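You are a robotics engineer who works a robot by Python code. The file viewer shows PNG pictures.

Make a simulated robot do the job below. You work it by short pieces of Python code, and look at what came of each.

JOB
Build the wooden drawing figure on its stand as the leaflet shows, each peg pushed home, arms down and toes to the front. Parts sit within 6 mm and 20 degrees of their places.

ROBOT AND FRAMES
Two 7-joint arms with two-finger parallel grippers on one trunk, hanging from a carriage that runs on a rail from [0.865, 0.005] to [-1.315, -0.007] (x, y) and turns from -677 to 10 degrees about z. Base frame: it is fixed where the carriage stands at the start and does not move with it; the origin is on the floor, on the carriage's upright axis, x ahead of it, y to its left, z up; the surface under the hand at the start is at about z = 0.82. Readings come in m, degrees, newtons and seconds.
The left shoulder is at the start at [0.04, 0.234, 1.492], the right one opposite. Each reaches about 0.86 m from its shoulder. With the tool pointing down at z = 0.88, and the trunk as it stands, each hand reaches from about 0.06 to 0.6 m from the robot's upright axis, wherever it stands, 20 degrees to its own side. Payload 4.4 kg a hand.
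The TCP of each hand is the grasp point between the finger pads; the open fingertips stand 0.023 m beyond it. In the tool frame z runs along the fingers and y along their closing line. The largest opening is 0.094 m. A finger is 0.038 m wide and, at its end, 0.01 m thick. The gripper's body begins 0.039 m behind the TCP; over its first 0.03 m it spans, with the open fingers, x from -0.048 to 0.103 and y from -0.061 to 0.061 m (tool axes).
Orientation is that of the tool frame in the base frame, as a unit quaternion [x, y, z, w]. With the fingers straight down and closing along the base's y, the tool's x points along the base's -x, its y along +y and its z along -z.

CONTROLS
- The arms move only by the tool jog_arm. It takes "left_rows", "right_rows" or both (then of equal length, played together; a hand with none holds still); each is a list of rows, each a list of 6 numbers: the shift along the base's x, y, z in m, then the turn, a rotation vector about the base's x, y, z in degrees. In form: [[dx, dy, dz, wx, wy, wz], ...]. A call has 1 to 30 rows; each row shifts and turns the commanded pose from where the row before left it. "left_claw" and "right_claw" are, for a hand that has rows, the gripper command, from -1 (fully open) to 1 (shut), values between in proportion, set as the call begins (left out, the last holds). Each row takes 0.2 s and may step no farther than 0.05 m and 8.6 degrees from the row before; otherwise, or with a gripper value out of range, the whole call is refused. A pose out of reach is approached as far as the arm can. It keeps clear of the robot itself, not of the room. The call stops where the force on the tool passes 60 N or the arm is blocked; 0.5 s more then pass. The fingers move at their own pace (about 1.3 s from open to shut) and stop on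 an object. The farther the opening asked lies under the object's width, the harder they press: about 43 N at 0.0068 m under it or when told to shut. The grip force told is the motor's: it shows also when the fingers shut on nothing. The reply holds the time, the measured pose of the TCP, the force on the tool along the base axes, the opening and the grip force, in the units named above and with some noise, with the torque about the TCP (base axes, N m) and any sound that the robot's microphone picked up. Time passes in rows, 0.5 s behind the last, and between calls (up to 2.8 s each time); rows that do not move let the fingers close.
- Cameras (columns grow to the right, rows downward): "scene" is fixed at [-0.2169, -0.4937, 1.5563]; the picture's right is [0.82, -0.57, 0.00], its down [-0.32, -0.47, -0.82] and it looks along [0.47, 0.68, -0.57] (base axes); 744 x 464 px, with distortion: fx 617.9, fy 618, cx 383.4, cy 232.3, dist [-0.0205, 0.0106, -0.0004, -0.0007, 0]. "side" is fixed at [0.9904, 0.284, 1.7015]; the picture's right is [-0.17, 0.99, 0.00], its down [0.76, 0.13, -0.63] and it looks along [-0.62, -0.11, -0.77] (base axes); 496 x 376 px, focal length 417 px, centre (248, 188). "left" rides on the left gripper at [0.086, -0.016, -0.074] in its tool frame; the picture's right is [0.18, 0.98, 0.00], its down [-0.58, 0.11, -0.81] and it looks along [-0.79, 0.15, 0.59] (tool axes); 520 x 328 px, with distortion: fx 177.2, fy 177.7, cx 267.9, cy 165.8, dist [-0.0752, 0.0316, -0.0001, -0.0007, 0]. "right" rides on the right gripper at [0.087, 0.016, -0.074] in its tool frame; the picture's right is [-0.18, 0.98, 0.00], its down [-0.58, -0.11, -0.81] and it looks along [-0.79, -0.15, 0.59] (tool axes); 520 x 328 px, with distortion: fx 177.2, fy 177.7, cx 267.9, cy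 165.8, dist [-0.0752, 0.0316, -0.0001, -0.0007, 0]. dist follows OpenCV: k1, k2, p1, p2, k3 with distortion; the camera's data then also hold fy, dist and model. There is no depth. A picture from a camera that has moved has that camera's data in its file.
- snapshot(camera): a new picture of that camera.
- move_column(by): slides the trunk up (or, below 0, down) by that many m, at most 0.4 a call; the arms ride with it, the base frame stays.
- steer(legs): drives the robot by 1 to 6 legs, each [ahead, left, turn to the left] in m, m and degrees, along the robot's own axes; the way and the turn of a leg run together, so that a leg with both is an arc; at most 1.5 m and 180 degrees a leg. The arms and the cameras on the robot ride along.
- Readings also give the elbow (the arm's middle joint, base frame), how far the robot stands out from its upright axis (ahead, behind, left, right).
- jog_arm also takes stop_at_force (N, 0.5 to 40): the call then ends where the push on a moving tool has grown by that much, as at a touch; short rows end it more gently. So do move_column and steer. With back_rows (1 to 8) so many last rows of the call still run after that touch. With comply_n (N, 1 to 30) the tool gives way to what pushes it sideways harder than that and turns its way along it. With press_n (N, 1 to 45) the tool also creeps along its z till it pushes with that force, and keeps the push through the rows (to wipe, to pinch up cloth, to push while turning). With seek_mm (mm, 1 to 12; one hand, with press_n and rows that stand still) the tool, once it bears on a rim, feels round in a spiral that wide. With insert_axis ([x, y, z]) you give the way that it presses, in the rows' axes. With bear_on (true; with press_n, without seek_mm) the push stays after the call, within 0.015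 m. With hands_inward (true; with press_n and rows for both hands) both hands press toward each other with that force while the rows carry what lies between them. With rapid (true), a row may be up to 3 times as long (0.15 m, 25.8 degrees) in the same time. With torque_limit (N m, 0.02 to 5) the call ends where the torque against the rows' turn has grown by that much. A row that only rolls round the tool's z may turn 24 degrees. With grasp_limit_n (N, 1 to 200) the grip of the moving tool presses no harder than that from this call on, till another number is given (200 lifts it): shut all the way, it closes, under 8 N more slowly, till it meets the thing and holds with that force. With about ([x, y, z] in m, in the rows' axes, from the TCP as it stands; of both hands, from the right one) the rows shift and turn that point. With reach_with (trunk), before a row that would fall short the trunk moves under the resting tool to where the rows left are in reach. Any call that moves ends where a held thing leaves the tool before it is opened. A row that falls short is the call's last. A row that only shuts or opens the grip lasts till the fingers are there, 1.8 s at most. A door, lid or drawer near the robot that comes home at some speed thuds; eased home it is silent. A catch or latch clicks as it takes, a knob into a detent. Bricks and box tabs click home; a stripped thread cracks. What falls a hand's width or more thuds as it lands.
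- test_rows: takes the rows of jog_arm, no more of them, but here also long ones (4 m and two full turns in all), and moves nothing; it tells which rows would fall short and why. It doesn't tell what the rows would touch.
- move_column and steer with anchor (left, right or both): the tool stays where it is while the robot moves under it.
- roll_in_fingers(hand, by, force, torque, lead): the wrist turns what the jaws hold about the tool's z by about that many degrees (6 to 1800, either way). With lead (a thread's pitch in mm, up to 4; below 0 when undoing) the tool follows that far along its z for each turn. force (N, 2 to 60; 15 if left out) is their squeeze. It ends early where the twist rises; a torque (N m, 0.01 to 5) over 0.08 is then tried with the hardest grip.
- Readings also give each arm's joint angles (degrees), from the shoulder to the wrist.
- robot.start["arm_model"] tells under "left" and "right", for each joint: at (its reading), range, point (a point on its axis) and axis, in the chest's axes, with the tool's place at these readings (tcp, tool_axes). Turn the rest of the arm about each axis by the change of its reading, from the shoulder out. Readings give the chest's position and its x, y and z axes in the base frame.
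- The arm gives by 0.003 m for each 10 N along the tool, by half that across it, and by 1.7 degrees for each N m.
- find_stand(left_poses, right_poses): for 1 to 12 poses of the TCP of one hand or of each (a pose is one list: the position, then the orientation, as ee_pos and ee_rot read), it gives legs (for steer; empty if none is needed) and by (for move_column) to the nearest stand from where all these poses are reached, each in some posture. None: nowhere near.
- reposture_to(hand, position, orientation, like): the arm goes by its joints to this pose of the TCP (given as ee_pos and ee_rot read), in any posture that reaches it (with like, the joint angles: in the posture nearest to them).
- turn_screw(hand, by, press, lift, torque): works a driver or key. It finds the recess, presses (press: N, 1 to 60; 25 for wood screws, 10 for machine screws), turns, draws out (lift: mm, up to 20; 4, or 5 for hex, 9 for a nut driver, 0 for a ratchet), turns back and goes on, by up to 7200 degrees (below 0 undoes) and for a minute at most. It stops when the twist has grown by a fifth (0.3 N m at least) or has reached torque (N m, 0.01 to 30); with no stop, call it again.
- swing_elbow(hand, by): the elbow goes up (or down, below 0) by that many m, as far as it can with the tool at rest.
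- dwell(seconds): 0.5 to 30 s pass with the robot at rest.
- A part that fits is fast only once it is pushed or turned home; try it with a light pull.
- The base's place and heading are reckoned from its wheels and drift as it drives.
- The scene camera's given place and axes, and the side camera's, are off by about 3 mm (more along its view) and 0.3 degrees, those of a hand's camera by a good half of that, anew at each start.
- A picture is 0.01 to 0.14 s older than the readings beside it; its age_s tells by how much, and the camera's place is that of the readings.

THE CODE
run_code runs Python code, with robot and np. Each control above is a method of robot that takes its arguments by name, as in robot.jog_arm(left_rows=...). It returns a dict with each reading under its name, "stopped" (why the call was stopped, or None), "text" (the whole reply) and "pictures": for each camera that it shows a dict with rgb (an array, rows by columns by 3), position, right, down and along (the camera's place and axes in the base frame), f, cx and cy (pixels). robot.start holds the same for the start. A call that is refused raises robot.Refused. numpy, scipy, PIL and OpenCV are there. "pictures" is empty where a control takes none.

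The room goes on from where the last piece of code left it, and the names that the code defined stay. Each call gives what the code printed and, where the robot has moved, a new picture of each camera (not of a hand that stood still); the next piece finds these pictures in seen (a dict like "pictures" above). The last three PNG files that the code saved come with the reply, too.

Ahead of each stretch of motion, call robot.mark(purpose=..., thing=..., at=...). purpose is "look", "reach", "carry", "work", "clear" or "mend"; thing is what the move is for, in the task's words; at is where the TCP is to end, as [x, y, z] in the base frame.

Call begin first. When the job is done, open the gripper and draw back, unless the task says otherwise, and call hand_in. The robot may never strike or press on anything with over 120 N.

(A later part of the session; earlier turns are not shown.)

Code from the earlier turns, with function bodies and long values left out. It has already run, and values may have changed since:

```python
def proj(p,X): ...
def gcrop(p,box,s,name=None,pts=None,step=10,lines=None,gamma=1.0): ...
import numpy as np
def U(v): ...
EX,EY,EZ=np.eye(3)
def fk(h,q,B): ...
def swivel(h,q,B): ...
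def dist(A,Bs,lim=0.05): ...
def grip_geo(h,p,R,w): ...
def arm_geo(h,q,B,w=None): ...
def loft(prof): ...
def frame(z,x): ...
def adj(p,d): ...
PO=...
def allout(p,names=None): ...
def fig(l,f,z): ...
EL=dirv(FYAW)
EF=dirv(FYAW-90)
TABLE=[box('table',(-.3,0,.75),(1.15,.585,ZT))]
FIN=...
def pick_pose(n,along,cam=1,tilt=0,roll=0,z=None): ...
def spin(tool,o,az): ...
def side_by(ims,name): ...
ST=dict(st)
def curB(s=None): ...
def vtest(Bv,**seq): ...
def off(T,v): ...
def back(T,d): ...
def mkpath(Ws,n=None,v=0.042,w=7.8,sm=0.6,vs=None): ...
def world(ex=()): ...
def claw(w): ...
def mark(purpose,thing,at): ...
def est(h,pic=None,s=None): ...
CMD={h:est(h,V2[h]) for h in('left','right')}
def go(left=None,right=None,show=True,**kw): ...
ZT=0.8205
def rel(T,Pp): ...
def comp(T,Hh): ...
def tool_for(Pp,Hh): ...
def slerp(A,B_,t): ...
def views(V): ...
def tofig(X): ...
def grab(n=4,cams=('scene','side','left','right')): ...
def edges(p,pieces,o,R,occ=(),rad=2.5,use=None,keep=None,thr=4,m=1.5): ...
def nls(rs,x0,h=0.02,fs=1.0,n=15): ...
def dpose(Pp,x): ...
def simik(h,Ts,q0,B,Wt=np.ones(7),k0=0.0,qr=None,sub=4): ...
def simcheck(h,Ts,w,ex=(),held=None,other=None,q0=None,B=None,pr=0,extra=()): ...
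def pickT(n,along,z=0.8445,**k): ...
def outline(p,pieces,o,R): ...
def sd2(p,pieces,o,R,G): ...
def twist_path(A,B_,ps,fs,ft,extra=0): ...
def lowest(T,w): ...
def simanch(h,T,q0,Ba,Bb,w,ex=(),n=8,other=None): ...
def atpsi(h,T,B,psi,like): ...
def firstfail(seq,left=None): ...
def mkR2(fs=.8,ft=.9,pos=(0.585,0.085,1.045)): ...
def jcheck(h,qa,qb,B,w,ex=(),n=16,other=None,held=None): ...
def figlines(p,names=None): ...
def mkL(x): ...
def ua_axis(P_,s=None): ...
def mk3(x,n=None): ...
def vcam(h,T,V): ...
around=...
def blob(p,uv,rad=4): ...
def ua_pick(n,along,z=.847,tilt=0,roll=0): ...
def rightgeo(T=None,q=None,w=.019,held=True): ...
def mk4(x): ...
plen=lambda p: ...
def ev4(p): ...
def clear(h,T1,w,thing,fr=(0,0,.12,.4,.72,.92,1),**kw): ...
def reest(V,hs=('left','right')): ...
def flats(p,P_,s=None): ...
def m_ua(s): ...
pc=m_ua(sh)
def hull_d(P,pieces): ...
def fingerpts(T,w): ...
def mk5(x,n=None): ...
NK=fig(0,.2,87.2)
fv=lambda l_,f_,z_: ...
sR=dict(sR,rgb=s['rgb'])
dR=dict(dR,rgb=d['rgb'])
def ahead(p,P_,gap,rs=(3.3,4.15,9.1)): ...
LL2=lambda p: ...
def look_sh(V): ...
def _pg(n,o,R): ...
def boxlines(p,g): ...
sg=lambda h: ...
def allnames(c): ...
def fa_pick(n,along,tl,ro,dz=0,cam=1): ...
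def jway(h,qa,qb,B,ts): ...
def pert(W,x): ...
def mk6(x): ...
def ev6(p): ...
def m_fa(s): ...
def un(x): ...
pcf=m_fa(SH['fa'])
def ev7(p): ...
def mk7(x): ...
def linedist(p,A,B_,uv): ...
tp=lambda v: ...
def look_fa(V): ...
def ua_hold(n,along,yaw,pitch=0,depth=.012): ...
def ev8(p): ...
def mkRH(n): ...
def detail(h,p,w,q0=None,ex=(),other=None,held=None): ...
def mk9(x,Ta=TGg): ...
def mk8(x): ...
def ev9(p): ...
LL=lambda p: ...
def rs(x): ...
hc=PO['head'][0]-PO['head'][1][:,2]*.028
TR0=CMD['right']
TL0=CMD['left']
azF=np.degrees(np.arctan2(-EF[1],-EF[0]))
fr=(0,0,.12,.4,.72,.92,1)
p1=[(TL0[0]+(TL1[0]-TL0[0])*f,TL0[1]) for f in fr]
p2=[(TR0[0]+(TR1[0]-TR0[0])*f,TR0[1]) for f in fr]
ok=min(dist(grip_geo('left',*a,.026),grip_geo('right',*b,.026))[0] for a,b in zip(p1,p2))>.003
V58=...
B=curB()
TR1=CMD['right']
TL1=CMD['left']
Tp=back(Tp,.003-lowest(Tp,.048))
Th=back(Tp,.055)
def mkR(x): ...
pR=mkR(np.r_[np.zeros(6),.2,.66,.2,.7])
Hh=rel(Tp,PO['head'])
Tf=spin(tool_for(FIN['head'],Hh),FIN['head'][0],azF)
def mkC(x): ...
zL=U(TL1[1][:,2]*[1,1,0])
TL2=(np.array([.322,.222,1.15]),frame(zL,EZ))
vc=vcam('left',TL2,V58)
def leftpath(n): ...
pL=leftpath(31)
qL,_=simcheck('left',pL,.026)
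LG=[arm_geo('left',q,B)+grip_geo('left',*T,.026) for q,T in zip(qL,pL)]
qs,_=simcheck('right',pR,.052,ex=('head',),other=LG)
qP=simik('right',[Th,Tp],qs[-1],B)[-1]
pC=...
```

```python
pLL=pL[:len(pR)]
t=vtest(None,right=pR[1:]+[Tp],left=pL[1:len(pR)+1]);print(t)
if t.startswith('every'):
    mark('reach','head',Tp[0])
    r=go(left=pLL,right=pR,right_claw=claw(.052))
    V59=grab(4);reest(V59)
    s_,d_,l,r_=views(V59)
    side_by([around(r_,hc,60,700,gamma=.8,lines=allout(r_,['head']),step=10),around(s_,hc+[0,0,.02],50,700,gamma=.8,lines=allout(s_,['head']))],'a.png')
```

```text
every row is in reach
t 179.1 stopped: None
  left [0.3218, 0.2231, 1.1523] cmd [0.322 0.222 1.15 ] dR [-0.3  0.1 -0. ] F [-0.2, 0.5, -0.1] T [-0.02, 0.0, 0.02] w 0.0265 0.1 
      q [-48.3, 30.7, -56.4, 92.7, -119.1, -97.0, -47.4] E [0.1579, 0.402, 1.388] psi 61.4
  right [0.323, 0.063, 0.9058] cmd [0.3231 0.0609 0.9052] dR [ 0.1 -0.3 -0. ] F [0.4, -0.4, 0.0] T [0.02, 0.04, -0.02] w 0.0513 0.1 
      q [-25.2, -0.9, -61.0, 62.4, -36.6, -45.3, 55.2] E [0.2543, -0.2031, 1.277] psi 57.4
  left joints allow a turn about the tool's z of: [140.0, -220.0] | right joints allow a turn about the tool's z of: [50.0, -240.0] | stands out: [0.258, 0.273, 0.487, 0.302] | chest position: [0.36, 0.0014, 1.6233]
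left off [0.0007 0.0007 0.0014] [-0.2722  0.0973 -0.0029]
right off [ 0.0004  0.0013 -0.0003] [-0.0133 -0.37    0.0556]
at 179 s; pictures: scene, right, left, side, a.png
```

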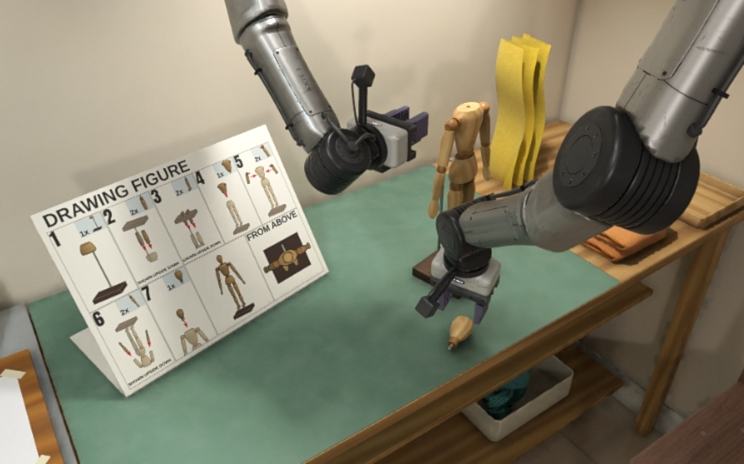

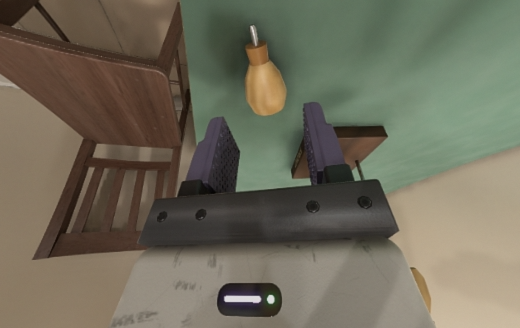

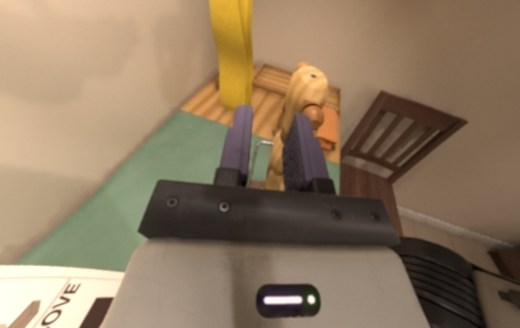

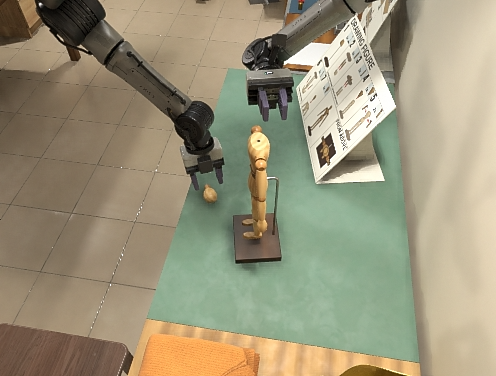

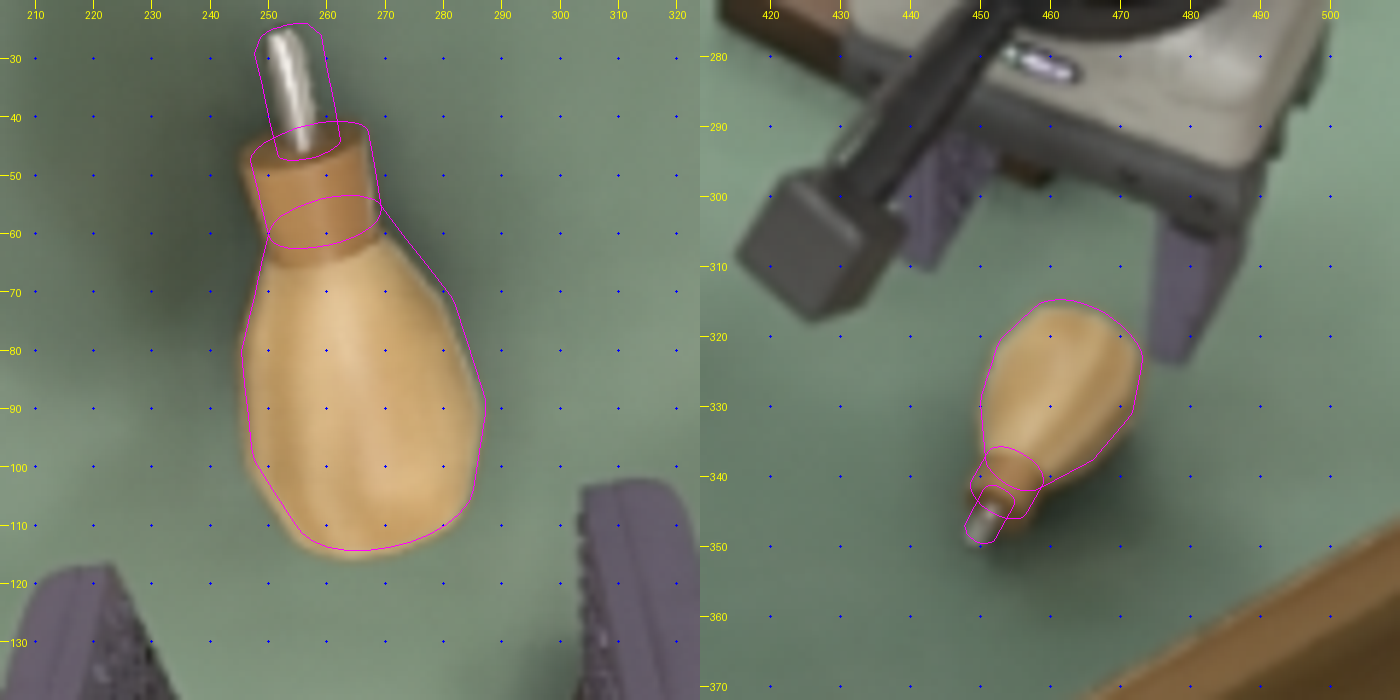

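```python
print(np.abs(pcf[0]).max(0), [np.abs(X).max(0) for X in pc])
```

```text
[0.002  0.002  0.0111] [array([0.0028, 0.0028, 0.0115]), array([0.0106, 0.0106, 0.0188]), array([0.0648, 0.0105, 0.0344])]
at 179 s; pictures: none, as the robot has not moved
```

```python
def m_head2(s):
    rp,Lp,rn,zn,r1,z1,rm,zm,r2,z2,r3,L=s;k=.925
    return [loft([(0,rp),(Lp-.8,rp),(Lp,rp-.6)]),loft([(0,rn),(-zn,rn)]),loft([(-zn,rn,rn),(-z1,r1*k,r1),(-zm,rm*k,rm),(-z2,r2*k,r2),(-L,r3*k,r3)])]
sh0=np.array([2.7,11.5,7.6,10,15.3,24,18.1,39,15,52,7,58.]);shs=np.array([.3,.4,1,1,2,3,1,3,2,3,3,2.])
Ph=(PO['head'][0]+(r_['right']*-1.1+r_['down']*1.3)*.00085,PO['head'][1]);sh=sh0.copy();bs=np.zeros(6)
for it in range(3):
    ph=m_head2(sh)
    cs=[r_,adj(s_,np.r_[bs[:3]*1e-3,0,0,0]),adj(d_,np.r_[bs[3:]*1e-3,0,0,0])]
    Es=[edges(p,ph,*Ph,rad=2.2 if it==0 else 1.5) for p in cs]
    def rs(x):
        P=dpose(Ph,np.r_[x[:3],Ph[1][:,0]*x[3]+Ph[1][:,1]*x[4]]);m=m_head2(x[5:17]);b=x[17:]
        c=[r_,adj(s_,np.r_[b[:3]*1e-3,0,0,0]),adj(d_,np.r_[b[3:]*1e-3,0,0,0])]
        low=min((P[0]+X@P[1].T)[:,2].min() for X in m)
        return np.r_[np.concatenate([sd2(p,m,*P,E)*1.2 for p,E in zip(c,Es)]),(x[5:17]-sh0)/shs,b/1.2,(low-ZT)/.0008,(proj(r_,P[0]+P[1]@[x[7]*1e-3,0,0])[0][1]-47.2)*3,(proj(r_,P[0]+P[1]@[x[7]*1e-3,0,-x[8]*1e-3])[0][1]-65.2)*3]
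    rr=nls(rs,np.r_[np.zeros(5),sh,bs],n=10);x=rr.x
    Ph=dpose(Ph,np.r_[x[:3],Ph[1][:,0]*x[3]+Ph[1][:,1]*x[4]]);sh=x[5:17];bs=x[17:]
    print([len(E) for E in Es],np.round(sh,1),np.round(bs,1),'rms %.2f'%np.sqrt(np.mean(rr.fun**2)),Ph[0],'az %.1f el %.1f'%(np.degrees(np.arctan2(Ph[1][1,2],Ph[1][0,2])),np.degrees(np.arcsin(Ph[1][2,2]))))
ph=m_head2(sh);cs=[r_,adj(s_,np.r_[bs[:3]*1e-3,0,0,0]),adj(d_,np.r_[bs[3:]*1e-3,0,0,0])]
print('lowest',[round((Ph[0]+X@Ph[1].T)[:,2].min()-ZT,4) for X in ph])
side_by([around(p,hc,rad,520,gamma=.8,lines=outline(p,ph,*Ph)) for p,rad in zip(cs,(58,26,16))],'a.png')
```

```text
[194, 78, 46] [ 1.9 11.2  7.7 12.  14.2 22.4 18.  39.2 14.4 52.2  6.1 57.3] [ 1.6  0.   1.6 -0.  -0.9  0.5] rms 0.66 [0.299  0.0517 0.8288] az -153.6 el -15.1
[210, 81, 38] [ 1.6 11.2  7.7 12.  14.2 22.4 18.  39.5 14.5 52.4  6.3 57.5] [ 1.7  0.1  1.7  0.6 -0.7 -0.1] rms 0.53 [0.2987 0.0519 0.8291] az -154.1 el -14.3
[213, 81, 39] [ 1.5 11.2  7.7 12.  14.2 22.4 18.  39.5 14.5 52.4  6.3 57.5] [ 1.7  0.1  1.7  0.5 -0.8 -0. ] rms 0.54 [0.2987 0.0519 0.8291] az -154.1 el -14.3
lowest [np.float64(0.0046), np.float64(0.0012), np.float64(0.0014)]
at 179 s; pictures: a.png
```

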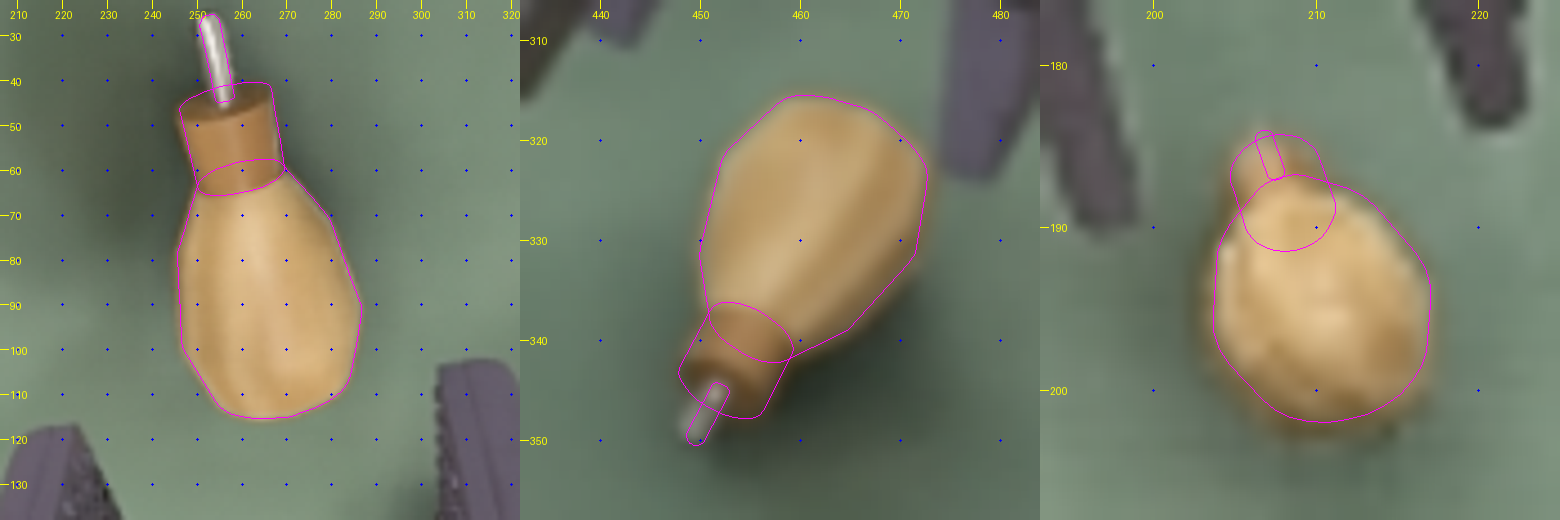

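```python
sh[0]=2.5;sh[1]=11.5;ph=m_head2(sh)
PO['head']=Ph
Tp=pick_pose('head',38,cam=1,z=.85,tilt=-11,roll=-3);Tp=back(Tp,.004-lowest(Tp,.052));print(Tp[0],rel(Tp,(Ph[0]-Ph[1][:,2]*.0395,Ph[1]))[0])
T_=CMD['right'];fr=(0,.1,.32,.58,.8,.93,1);fl=(0,.3,.7,1,1,1,1)
Tb=back(Tp,(Tp[0]-T_[0])@Tp[1][:,2])
p=[(T_[0]+(Tb[0]-T_[0])*b+(Tp[0]-Tb[0])*a,slerp(T_[1],Tp[1],b)) for a,b in zip(fr,fl)]
t=vtest(None,right=p[1:]+[back(Tp,-.002)]);print(t)
if t.startswith('every'):
    mark('reach','head',Tp[0])
    r=go(right=p)
    if not r['stopped'] and np.linalg.norm(ST['right_contact_force'])<2.5:
        r=go(right=[Tp,Tp],right_claw=1)
    V60=grab(4);s_,d_,l,r_=views(V60)
    side_by([around(r_,hc,75,700,gamma=.8,lines=outline(r_,ph,*Ph),step=10),around(s_,hc,40,700,gamma=.8,lines=outline(adj(s_,np.r_[bs[:3]*1e-3,0,0,0]),ph,*Ph))],'a.png')
```

```text
[0.3297 0.0661 0.8525] [-0.0015  0.      0.0142]
every row is in reach
t 180.6 stopped: None
  left [0.3219, 0.2232, 1.1523] cmd [0.3227 0.2227 1.1514] dR [-0.1  0.   0.1] F [0.7, 0.3, 0.2] T [0.0, -0.02, 0.02] w 0.0265 0.1 
      q [-48.3, 30.7, -56.4, 92.7, -119.1, -97.0, -47.4] E [0.161, 0.4043, 1.3898] psi 61.4
  right [0.3289, 0.0672, 0.8534] cmd [0.3297 0.0661 0.8525] dR [-0.1  0.3  0.2] F [0.2, 0.1, -0.7] T [-0.02, 0.01, -0.01] w 0.0513 0.1 
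      q [-19.0, -8.2, -59.7, 40.5, -44.2, -34.3, 66.2] E [0.2963, -0.1517, 1.2738] psi 56.8
  right joints allow a turn about the tool's z of: [10.0, -210.0] | stands out: [0.258, 0.273, 0.487, 0.299] | chest position: [0.36, 0.0015, 1.6233]
t 181.5 stopped: None
  left [0.3219, 0.2231, 1.1523] cmd [0.3227 0.2227 1.1514] dR [-0.1  0.  -0.1] F [-0.3, 0.1, 0.4] T [0.02, 0.0, 0.02] w 0.0265 0.1 
      q [-48.3, 30.8, -56.4, 92.7, -119.1, -97.0, -47.4] E [0.161, 0.4043, 1.3898] psi 61.4
  right [0.3286, 0.0667, 0.8534] cmd [0.3297 0.0661 0.8525] dR [ 0.1  0.3 -0.1] F [-0.7, -0.2, 0.4] T [-0.02, 0.02, 0.0] w 0.0346 43.3 
      q [-19.1, -8.3, -59.6, 40.6, -44.4, -34.3, 66.7] E [0.2963, -0.1517, 1.2738] psi 56.7
  left_mean force: [-0.26, 0.06, -0.03] | right_mean force: [-0.17, -0.03, 0.21] | right joints allow a turn about the tool's z of: [10.0, -210.0] | stands out: [0.258, 0.273, 0.487, 0.299] | chest position: [0.36, 0.0014, 1.6233]
at 182 s; pictures: scene, right, side, a.png
```

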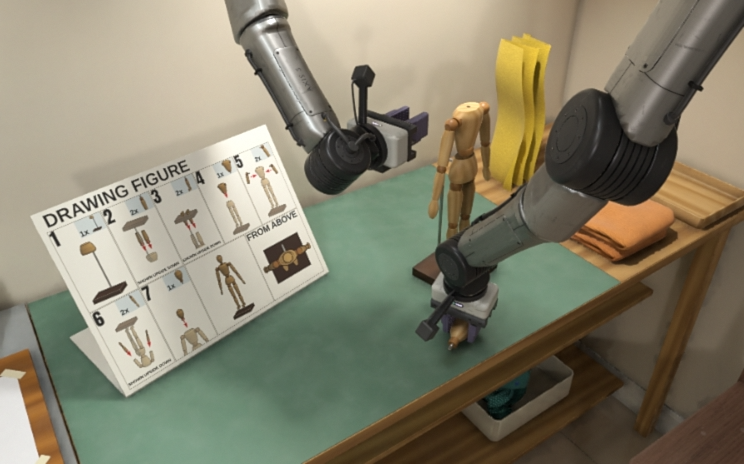

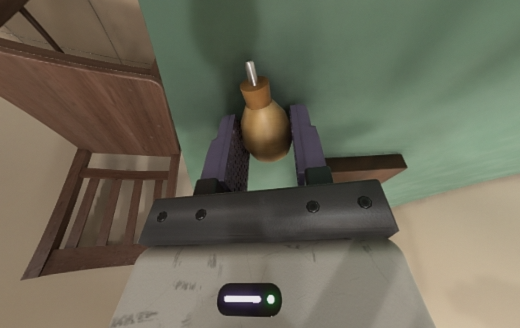

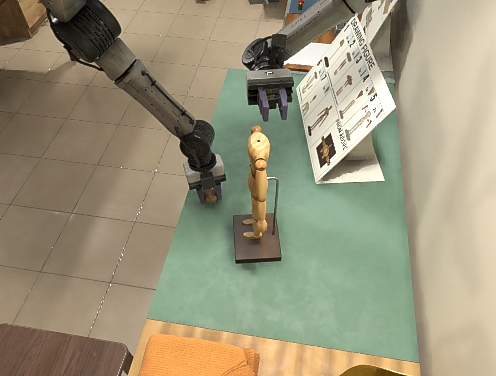

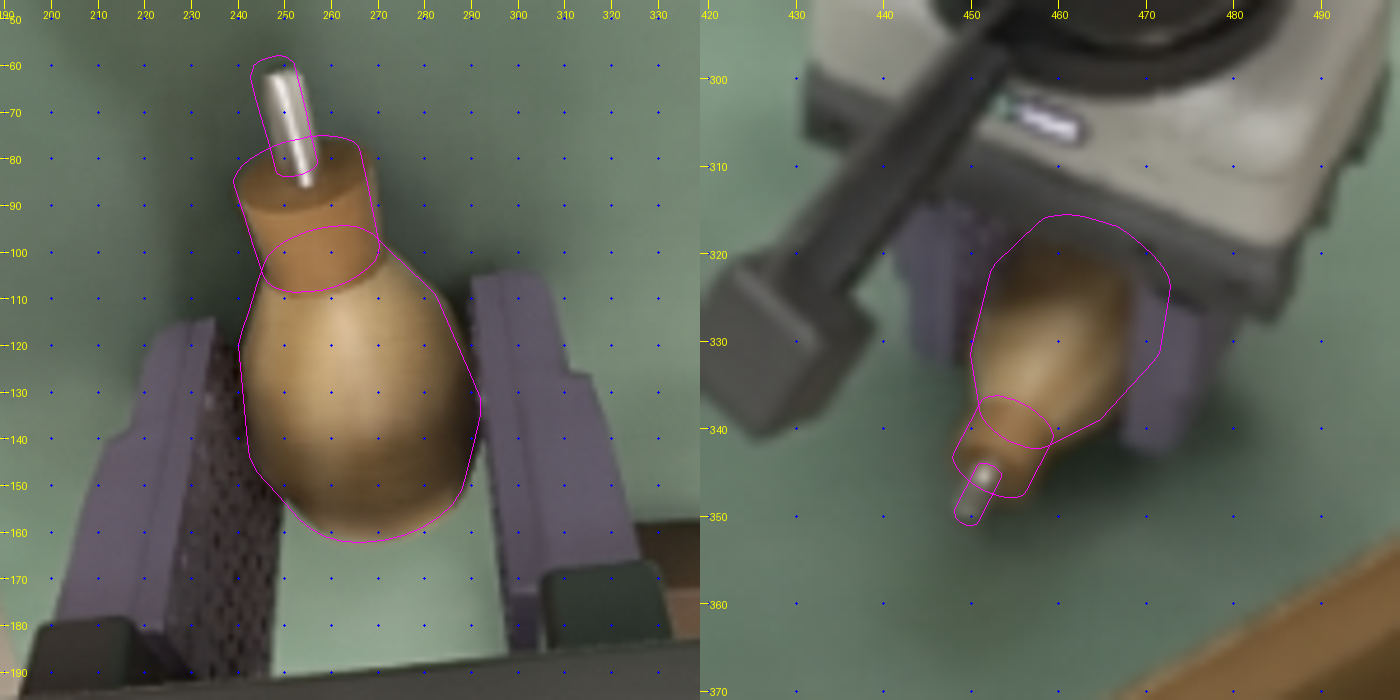

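```python
rA=V59['right'];rB=V60['right']
def circ(P,z,r): 
    a=np.linspace(-np.pi,np.pi,361);return P[0]+np.c_[r*np.cos(a),r*np.sin(a),np.full(361,z)]*1e-3@P[1].T
def cdist(p,P,z,r,pts,half=1):
    C=proj(p,circ(P,z,r)[90:271] if half==1 else np.vstack([circ(P,z,r)[270:360],circ(P,z,r)[:91]]));o=[]
    for q in pts:
        i=min(max(np.linalg.norm(C-q,axis=1).argmin(),1),len(C)-2);t=C[i+1]-C[i-1];t/=np.linalg.norm(t);e=np.array(q)-C[i];o.append(e[0]*t[1]-e[1]*t[0])
    return np.array(o)
Pg=(Ph[0]+(rB['right']*.6+rB['down']*1.)*.0006,Ph[1]);dA=np.zeros(4);sh1=sh.copy()
for it in range(3):
    ph=m_head2(sh);PA=dpose(Pg,np.r_[dA[:3],0,0,dA[3]])
    EA=edges(rA,ph,*PA,rad=1.8,use=(1,2),keep=lambda u,v:v>47);EB=edges(rB,ph,*Pg,rad=2,use=(1,2),keep=lambda u,v:(v>84)&((v<118)|(v>146)))
    def rs(x):
        P=dpose(Pg,np.r_[x[:3],Pg[1][:,0]*x[3]+Pg[1][:,1]*x[4]]);s=x[5:17];m=m_head2(s);PA=dpose(P,np.r_[x[17:20],0,0,x[20]])
        f=lambda P,a,z:P[0]+P[1]@[a*1e-3,0,z*1e-3]
        return np.r_[sd2(rA,m,*PA,EA)*.7,sd2(rB,m,*P,EB)*.7,(s-sh1)/shs,x[17:]/[.4,.4,.4,1],
          cdist(rA,PA,0,s[2],[(251,48.4),(257,47.3),(263,45.3)])*3,cdist(rA,PA,-s[3],s[2],[(254,65.6),(259,65.2),(265,63.2)])*3,
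          cdist(rB,P,0,s[2],[(243,90.5),(249,91.6),(255,90.7),(262,87.6),(267,83)])*3,cdist(rB,P,0,s[2],[(243,81.3),(260,76.2)],0)*2,cdist(rB,P,-s[3],s[2],[(250,109),(258,108.8),(266,105.3)])*3,
          (proj(rA,f(PA,s[0],0))[0]-(256,46.3))*[1,2],(proj(rB,f(P,s[0],0))[0]-(254,86.3))*[1,2],(proj(rA,f(PA,s[0],s[1]-.3))[0]-(252.3,25.5))*[2,2],(proj(rB,f(P,s[0],s[1]-.3))[0]-(248.7,61.3))*[2,2]]
    rr=nls(rs,np.r_[np.zeros(5),sh,dA],n=10);x=rr.x
    Pg=dpose(Pg,np.r_[x[:3],Pg[1][:,0]*x[3]+Pg[1][:,1]*x[4]]);sh=x[5:17];dA=x[17:]
    print(np.round(sh,1),np.round(dA,1),Pg[0],'az %.1f el %.1f'%(np.degrees(np.arctan2(Pg[1][1,2],Pg[1][0,2])),np.degrees(np.arcsin(Pg[1][2,2]))))
print(np.round(rr.fun[-24:],1))
ph=m_head2(sh);Te=est('right',rB);HD=rel(Te,Pg);print(HD)
side_by([around(rB,hc,75,700,gamma=.8,lines=outline(rB,ph,*Pg),step=10),around(rA,hc,60,700,gamma=.8,lines=outline(rA,ph,*dpose(Pg,np.r_[dA[:3],0,0,dA[3]])))],'a.png')
```

```text
[ 2.6 12.4  7.6 11.3 14.5 23.6 18.1 40.6 15.  51.8  7.2 57.9] [-0.1 -0.8  0.1  0. ] [0.2978 0.0522 0.8315] az -154.1 el -10.7
[ 2.6 12.4  7.6 11.4 14.3 23.3 18.1 40.3 15.  51.9  7.2 57.9] [-0.1 -0.8  0.1 -0. ] [0.2978 0.0522 0.8314] az -154.0 el -10.8
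[ 2.6 12.4  7.7 11.3 14.5 23.6 18.1 40.5 15.  51.8  7.2 57.9] [-0.1 -0.8  0.1 -0. ] [0.2979 0.0522 0.8313] az -154.0 el -10.8
[ 1.7  2.3  1.4 -0.5 -0.3 -0.1 -0.7 -1.  -0.8  0.1  0.2 -0.3  0.7 -0.8  1.2  2.7  0.1 -1.3 -0.1 -1.4 -0.8 -0.  -2.   2.1]
(array([ 0.0387, -0.0004,  0.0156]), array([[ 0.0028,  0.004 ,  1.    ],
       [ 0.069 ,  0.9976, -0.0042],
       [-0.9976,  0.069 ,  0.0025]]))
at 182 s; pictures: a.png
```

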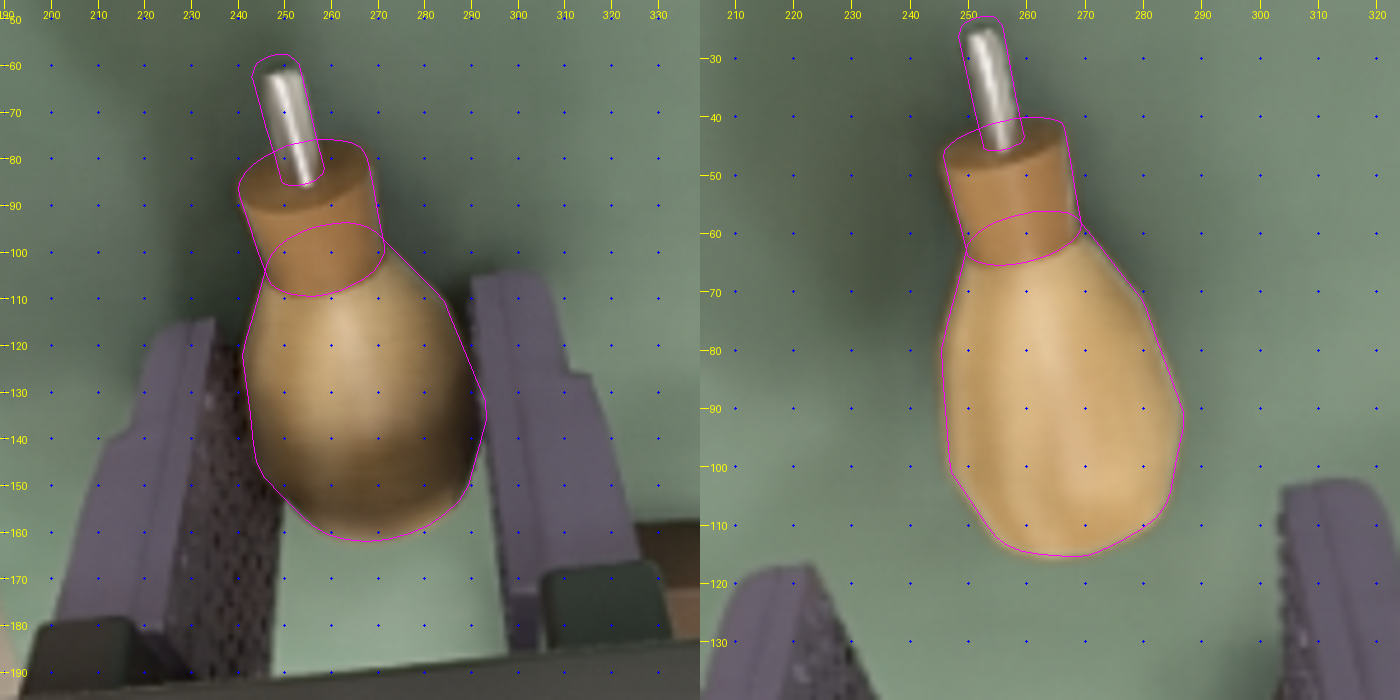

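```python
reest(V60,('right',));B=curB();Tp=CMD['right']
NK2=fig(0.04,0.6,87.2);FH=(NK2,FIN['head'][1])
Tf=tool_for(FH,HD);print(Tf[0],np.degrees(np.arctan2(Tf[1][1,2],Tf[1][0,2])))
Tf=spin(Tf,NK2,azF+1.5*np.sign(np.degrees(np.arctan2(Tf[1][1,2],Tf[1][0,2]))-azF));Tv=off(Tf,[0,0,.019])
LGn=arm_geo('left',ST['left_joint angles'],B)+grip_geo('left',*CMD['left'],.026)
def mkC(x):
    Ws,tw=twist_path(Tp[1],Tf[1],[back(Tp,.025)[0],np.array([.35,.09,1.02])+x[0:3],np.array([.41,.13,1.19])+x[3:6],Tv[0]+fv(0,25,10)],[0,x[6],x[7],1],[0,x[8],x[9],1])
    return mkpath([Tp]+Ws+[Tv],vs=[.013,.036,.036,.028,.012])
for xx in(np.r_[np.zeros(6),.35,.82,.35,.82],np.r_[0.01,0,0,.02,0,0,.25,.8,.5,.95],np.r_[-.02,0,0,-.02,0,0,.25,.8,.25,.8]):
    pC=mkC(xx);simcheck('right',pC,.035,ex=('head',),held=('head',HD),other=LGn,pr=4);print(plen(pC),vtest(None,right=pC[1:]+[off(Tf,[0,0,-.004])]))
```

```text
right off [-0.0002  0.0012  0.0013] [-0.0097  0.3373 -0.1186]
[0.4404 0.1932 1.1981] 107.90574302034923
Traceback (most recent call last):
  File "code200", line 10, in <module>
    pC=mkC(xx);simcheck('right',pC,.035,ex=('head',),held=('head',HD),other=LGn,pr=4);print(plen(pC),vtest(None,right=pC[1:]+[off(Tf,[0,0,-.004])]))
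               ~~~~~~~~^^^^^^^^^^^^^^^^^^^^^^^^^^^^^^^^^^^^^^^^^^^^^^^^^^^^^^^^^^^^^^
  File "code52", line 7, in simcheck
    bg=min(bg,dist(g_,Wd)+(i,),dist([a for a in g_ if a[1] not in('tip','finger')],TABLE)+(i,),key=K);ba=min(ba,dist(a_,Wd+TABLE,.1)+(i,),key=K)
              ~~~~^^^^^^^
TypeError: 'numpy.ndarray' object is not callable
at 182 s; pictures: none, as the robot has not moved
```

```python
import types,dis,gc
print(type(dist))
def names(c):
    s=set(c.co_names)
    for k in c.co_consts:
        if isinstance(k,types.CodeType): s|=names(k)
    return s
seen_=set()
def walk(f,dep=0):
    for n in names(f.__code__):
        if n in globals() and n not in seen_:
            seen_.add(n);v=globals()[n];print(' '*dep,f.__name__,'->',n,type(v).__name__)
            if isinstance(v,types.FunctionType) and v.__globals__ is globals(): walk(v,dep+1)
if callable(dist): walk(dist)
```

```text
<class 'function'>
 dist -> samp function
  samp -> T tuple
  samp -> _B ndarray
  samp -> np module
  samp -> _a ndarray
  samp -> perp function
   perp -> EX ndarray
   perp -> U function
   perp -> EY ndarray
 dist -> bs ndarray
 dist -> sdf function
  sdf -> c_ ndarray
at 182 s; pictures: none, as the robot has not moved
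```

```python
hbias=bs.copy()
old=[o for o in gc.get_objects() if isinstance(o,types.FunctionType) and o.__name__=='bs'];print(old)
print(' '.join('%s:%s'%(i.opname[:12],i.argrepr) for i in dis.get_instructions(dist))[:2500])
print({g[0]:len(g) for g in world()+LGn+TABLE})
```

```text
[]
RESUME: LOAD_FAST:lim LOAD_CONST:None LOAD_CONST:None BUILD_TUPLE: STORE_FAST:best LOAD_FAST:A TO_BOOL: POP_JUMP_IF_:to L1 LOAD_FAST:Bs TO_BOOL: POP_JUMP_IF_:to L2 LOAD_FAST:best RETURN_VALUE: LOAD_GLOBAL:np LOAD_ATTR:array PUSH_NULL: LOAD_FAST:A GET_ITER: LOAD_FAST_AN:a SWAP: BUILD_LIST: SWAP: GET_ITER: FOR_ITER:to L4 STORE_FAST:a LOAD_GLOBAL:bs + NULL LOAD_FAST:a CALL: LOAD_CONST:0 BINARY_SUBSC: LIST_APPEND: JUMP_BACKWAR:to L3 END_FOR: POP_TOP: SWAP: STORE_FAST:a CALL: STORE_FAST:ca LOAD_GLOBAL:np LOAD_ATTR:array PUSH_NULL: LOAD_FAST:A GET_ITER: LOAD_FAST_AN:a SWAP: BUILD_LIST: SWAP: GET_ITER: FOR_ITER:to L6 STORE_FAST:a LOAD_GLOBAL:bs + NULL LOAD_FAST:a CALL: LOAD_CONST:1 BINARY_SUBSC: LIST_APPEND: JUMP_BACKWAR:to L5 END_FOR: POP_TOP: SWAP: STORE_FAST:a CALL: STORE_FAST:ra BUILD_MAP: STORE_FAST:sa LOAD_FAST:Bs GET_ITER: FOR_ITER:to L14 STORE_FAST:b LOAD_GLOBAL:sdf + NULL LOAD_FAST_LO:b, ca CALL: LOAD_FAST:ra BINARY_OP:- STORE_FAST:lb LOAD_CONST:None STORE_FAST:sb LOAD_GLOBAL:np LOAD_ATTR:argsort PUSH_NULL: LOAD_FAST:lb CALL: GET_ITER: FOR_ITER:to L13 STORE_FAST:i LOAD_FAST_LO:lb, i BINARY_SUBSC: LOAD_FAST:best LOAD_CONST:0 BINARY_SUBSC: COMPARE_OP:bool(>) POP_JUMP_IF_:to L9 POP_TOP: JUMP_BACKWAR:to L7 LOAD_FAST_LO:A, i BINARY_SUBSC: STORE_FAST:a LOAD_FAST_LO:i, sa CONTAINS_OP: POP_JUMP_IF_:to L10 LOAD_GLOBAL:samp + NULL LOAD_FAST:a CALL: LOAD_FAST_LO:sa, i STORE_SUBSCR: LOAD_FAST:sb POP_JUMP_IF_:to L11 LOAD_GLOBAL:samp + NULL LOAD_FAST:b CALL: STORE_FAST:sb LOAD_GLOBAL:min + NULL LOAD_GLOBAL:sdf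 + NULL LOAD_FAST_LO:b, sa LOAD_FAST:i BINARY_SUBSC: LOAD_CONST:0 BINARY_SUBSC: CALL: LOAD_FAST_LO:sa, i BINARY_SUBSC: LOAD_CONST:1 BINARY_SUBSC: BINARY_OP:- LOAD_ATTR:min + NULL|self CALL: LOAD_GLOBAL:sdf + NULL LOAD_FAST_LO:a, sb LOAD_CONST:0 BINARY_SUBSC: CALL: LOAD_FAST:sb LOAD_CONST:1 BINARY_SUBSC: BINARY_OP:- LOAD_ATTR:min + NULL|self CALL: CALL: STORE_FAST:d LOAD_FAST_LO:d, best LOAD_CONST:0 BINARY_SUBSC: COMPARE_OP:bool(<) POP_JUMP_IF_:to L12 JUMP_BACKWAR:to L8 LOAD_GLOBAL:round + NULL LOAD_GLOBAL:float + NULL LOAD_FAST:d CALL: LOAD_CONST:4 CALL: LOAD_FAST:a LOAD_CONST:1 BINARY_SUBSC: LOAD_FAST:b LOAD_CONST:1 BINARY_SUBSC: BUILD_TUPLE: STORE_FAST:best JUMP_BACKWAR:to L8 END_FOR: POP_TOP: JUMP_BACKWAR:to L7 END_FOR: POP_TOP: LOAD_FAST:best RETURN_VALUE: SWAP: POP_TOP: SWAP: STORE_FAST:a RERAISE: SWAP: POP_TOP: SWAP: STORE_FAST:a RERAISE:
{'b': 5, 'c': 6, 'y': 6}
at 182 s; pictures: none, as the robot has not moved
```

```python
def bs(a):
    if a[0]=='b': return np.array(a[2]),np.linalg.norm(a[4])
    if a[0]=='c': return (np.array(a[2])+a[3])/2,np.linalg.norm(np.array(a[2])-a[3])/2+max(a[4],a[5])
    return np.array(a[2]),np.hypot(a[4],a[5])
for xx in(np.r_[np.zeros(6),.35,.82,.35,.82],np.r_[0.01,0,0,.02,0,0,.25,.8,.5,.95],np.r_[-.02,0,0,-.02,0,0,.25,.8,.25,.8]):
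    pC=mkC(xx);simcheck('right',pC,.035,ex=('head',),held=('head',HD),other=LGn,pr=4);print(plen(pC),vtest(None,right=pC[1:]+[off(Tf,[0,0,-.004])]))
```

```text
right n 20 step 0.030 7.8 err 0.0007 maxdq 10 minmargin 15 min|q6| 1 qend [  25   11 -106  101   15    6    7] psi 109 
    grip (0.0364, 'tip', 'chest', 15) arm (0.0901, 'wrist', 'faB', 0) part (0.0049, 'head peg', 'chest', 20) other (0.0637, 'tip', 'tip', 13)
[[ -19   -8  -60   41  -44  -34   67]
 [ -24    2  -64   67  -30  -40   48]
 [ -13   17  -80   95   -3  -39   25]
 [   4   22  -94  108   10  -24   13]
 [  24   18 -105  108   16   -1    7]
 [  25   11 -106  101   15    6    7]]
0.43992428567876674 every row is in reach
right n 21 step 0.028 7.6 err 0.0007 maxdq 9 minmargin 15 min|q6| 1 qend [  26   11 -107  101   23    6   -1] psi 110 
    grip (0.0394, 'tip', 'chest', 21) arm (0.0901, 'wrist', 'faB', 0) part (0.0049, 'head peg', 'chest', 21) other (0.0645, 'tip', 'tip', 21)
[[ -19   -8  -60   41  -44  -34   67]
 [ -23    1  -63   65  -32  -42   48]
 [ -15   14  -78   93  -10  -49   19]
 [  -1   21  -88  107    6  -34    6]
 [  21   20 -103  111   21  -10   -2]
 [  26   12 -107  102   23    6   -1]]
0.43770316087965094 every row is in reach
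right n 21 step 0.035 7.6 err 0.0007 maxdq 11 minmargin 15 min|q6| 1 qend [  25   11 -106  101   15    6    6] psi 109 
    grip (0.036, 'tip', 'chest', 16) arm (0.0901, 'wrist', 'faB', 0) part (0.0049, 'head peg', 'chest', 21) other (0.0511, 'tip', 'rail', 11)
[[ -19   -8  -60   41  -44  -34   67]
 [ -25    2  -63   67  -31  -42   48]
 [ -20   15  -76   97  -10  -44   27]
 [  -4   22  -89  109    5  -30   14]
 [  19   19 -103  111   16   -8    7]
 [  26   12 -106  102   15    6    6]]
0.44955009241904587 every row is in reach
at 182 s; pictures: scene, side
```

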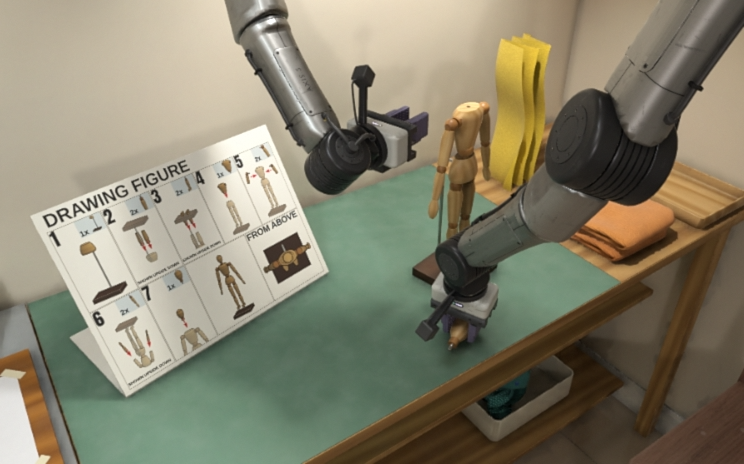

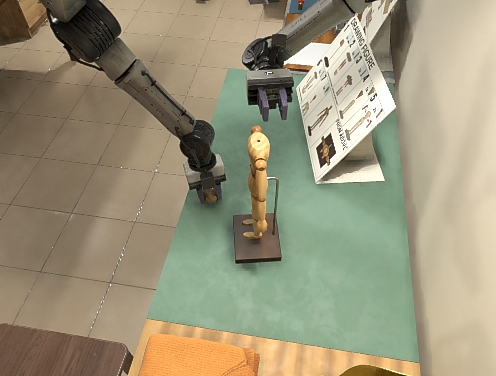

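```python
pC=mkC(np.r_[0.005,0,0,.008,0,0,.33,.82,.38,.86])
qs,mn=simcheck('right',pC,.035,ex=('head',),held=('head',HD),other=LGn);print([np.round(fk('right',q,B)['E'],2) for q in qs[::5]])
print([np.round(tofig(comp(T,HD)[0]),0) for T in pC[-8:]])
t=vtest(None,right=pC[1:]);print(t)
if t.startswith('every') and mn>.004:
    mark('carry','head',Tf[0])
    r=go(right=pC)
    V61=grab(6);reest(V61,('right',))
    s_=dict(sR,rgb=V61['scene']['rgb']);d_=dict(dR,rgb=V61['side']['rgb']);l=V61['left'];r_=V61['right']
    Pn=comp(est('right',r_),HD);print(tofig(Pn[0]),np.round(np.c_[EL,EF,EZ].T@Pn[1],3))
    Xc=NK2+[0,0,.018]
    side_by([around(p,Xc,rad,390,gamma=.9,lines=outline(p,ph,*Pn)+allout(p,['chest']),pts=proj(p,NK2)) for p,rad in((r_,60),(l,36),(s_,25),(d_,18))],'a.png')
    side_by([around(p,Xc,rad,390,gamma=.9) for p,rad in((r_,60),(l,36),(s_,25),(d_,18))],'b.png')
```

```text
right n 20 step 0.030 7.8 err 0.0007 maxdq 10 minmargin 15 min|q6| 1 qend [  25   11 -106  101   17    6    5] psi 109 
    grip (0.0376, 'tip', 'chest', 15) arm (0.0901, 'wrist', 'faB', 0) part (0.0049, 'head peg', 'chest', 20) other (0.0645, 'tip', 'tip', 20)
[array([ 0.3 , -0.15,  1.27]), array([ 0.27, -0.25,  1.27]), array([ 0.37, -0.33,  1.26]), array([ 0.52, -0.33,  1.28]), array([ 0.55, -0.28,  1.28])]
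[array([-62.,  77.,  39.]), array([-49.,  70.,  63.]), array([-33.,  58.,  84.]), array([-16.,  41., 101.]), array([ -3.,  25., 112.]), array([  0.,  13., 111.]), array([  0.,   4., 108.]), array([  0.,   1., 106.])]
every row is in reach
t 186.0 stopped: None
  left [0.3218, 0.2231, 1.1523] cmd [0.3227 0.2227 1.1514] dR [-0.1  0.  -0.1] F [-0.6, -0.2, 0.3] T [-0.01, 0.0, -0.04] w 0.0265 0.0 
      q [-48.2, 30.7, -56.4, 92.6, -119.1, -97.0, -47.4] E [0.161, 0.4043, 1.3898] psi 61.4
  right [0.4401, 0.1932, 1.2174] cmd [0.4397 0.193  1.2171] dR [-0.3 -0.3 -0.2] F [-0.3, 0.5, -0.4] T [0.01, -0.04, 0.04] w 0.0346 42.6 
      q [25.2, 11.4, -106.1, 101.4, 16.2, 5.9, 5.1] E [0.5544, -0.274, 1.2849] psi 108.9
  right joints allow a turn about the tool's z of: [220.0, -260.0] | stands out: [0.264, 0.273, 0.486, 0.341] | chest position: [0.36, 0.0014, 1.6237]
right off [-0.0002  0.0005  0.0003] [-0.2327 -0.2046 -0.079 ]
[  0.5777   0.0208 106.5238] [[-0.044 -0.999  0.002]
 [ 0.999 -0.044  0.005]
 [ 0.005 -0.003 -1.   ]]
at 186 s; pictures: scene, right, side, a.png, b.png
```

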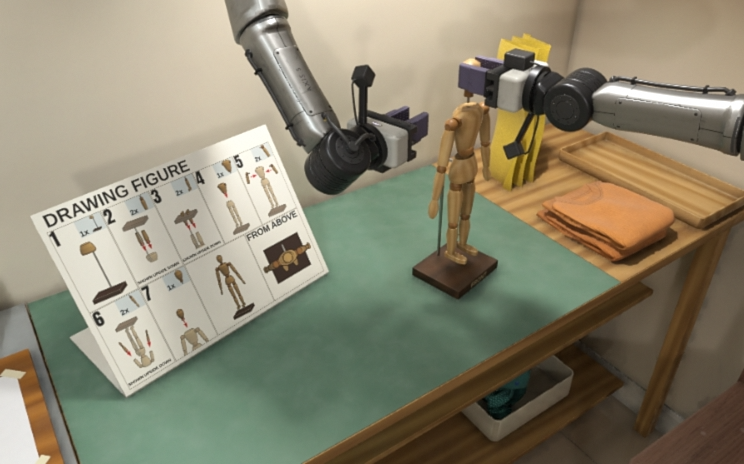

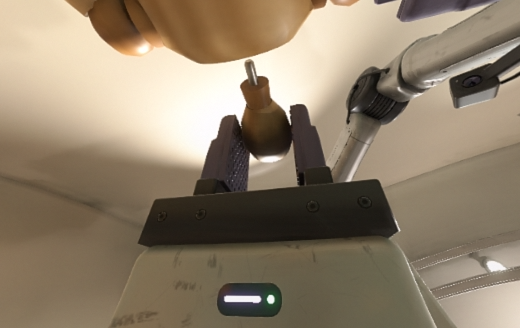

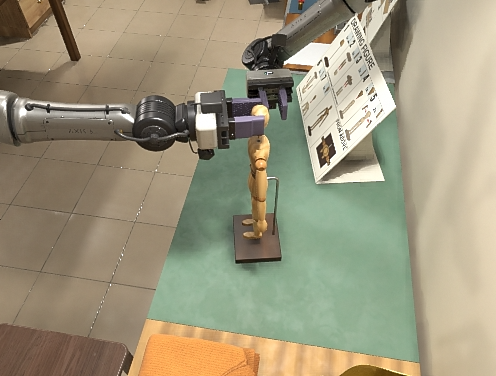

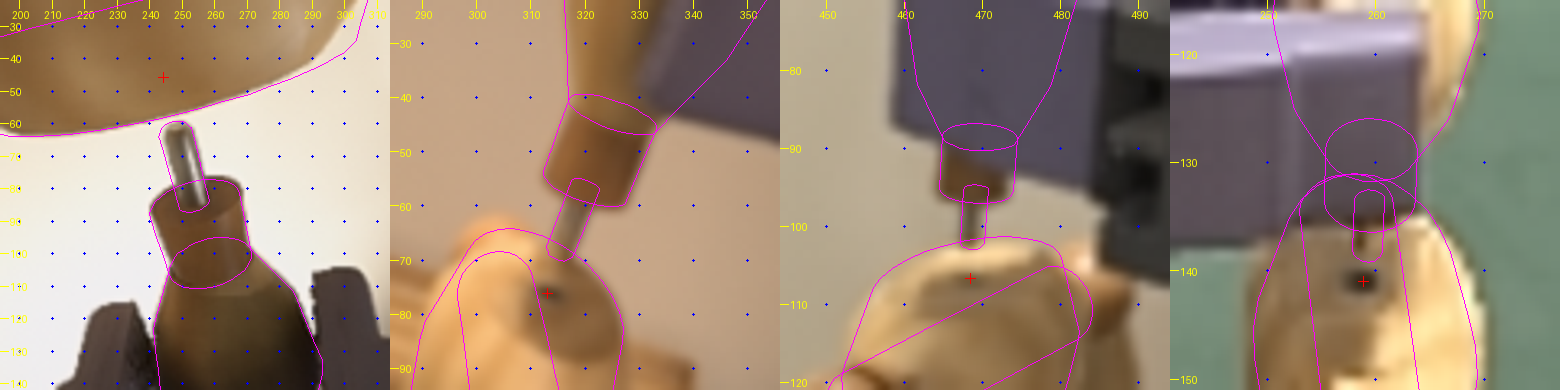

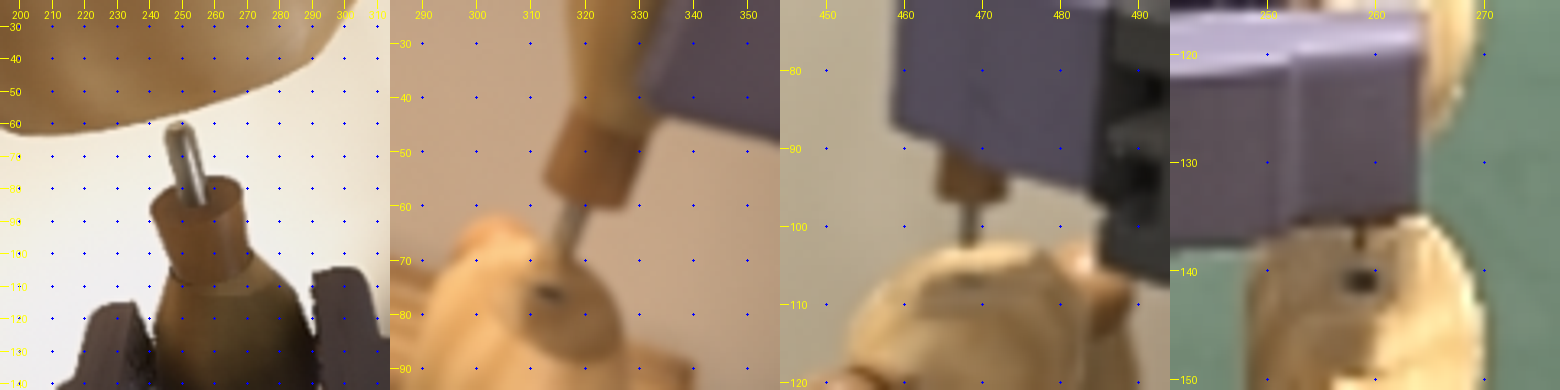

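```python
Xc=NK2+[0,0,.012]
side_by([around(p,Xc,rad,520,gamma=1,step=5) for p,rad in((l,22),(s_,13),(d_,10))],'b.png')
side_by([around(p,Xc,rad,520,gamma=1,step=5,lines=outline(p,ph[:2],*Pn),pts=proj(p,NK2)) for p,rad in((l,22),(s_,13),(d_,10))],'a.png')
for p in(l,s_,d_): print(proj(p,NK2),blob(p,proj(p,NK2)[0],2.5),proj(p,Pn[0]),proj(p,Pn[0]+Pn[1][:,2]*.012))
gcrop(r_,(80,0,340,120),6,'c.png',lines=figlines(r_)+outline(r_,ph,*Pn),gamma=.8)
```

```text
[[312.9952  76.2465]] [313.9952  76.4606] [[320.0535  56.2601]] [[315.2043  68.8099]]
[[468.3779 106.7305]] [468.4729 107.2313] [[469.1712  95.2961]] [[468.6522 102.3105]]
[[258.874  140.9645]] [258.5206 140.9051] [[259.426  133.5052]] [[259.2615 138.3011]]
at 186 s; pictures: b.png, a.png, c.png
```

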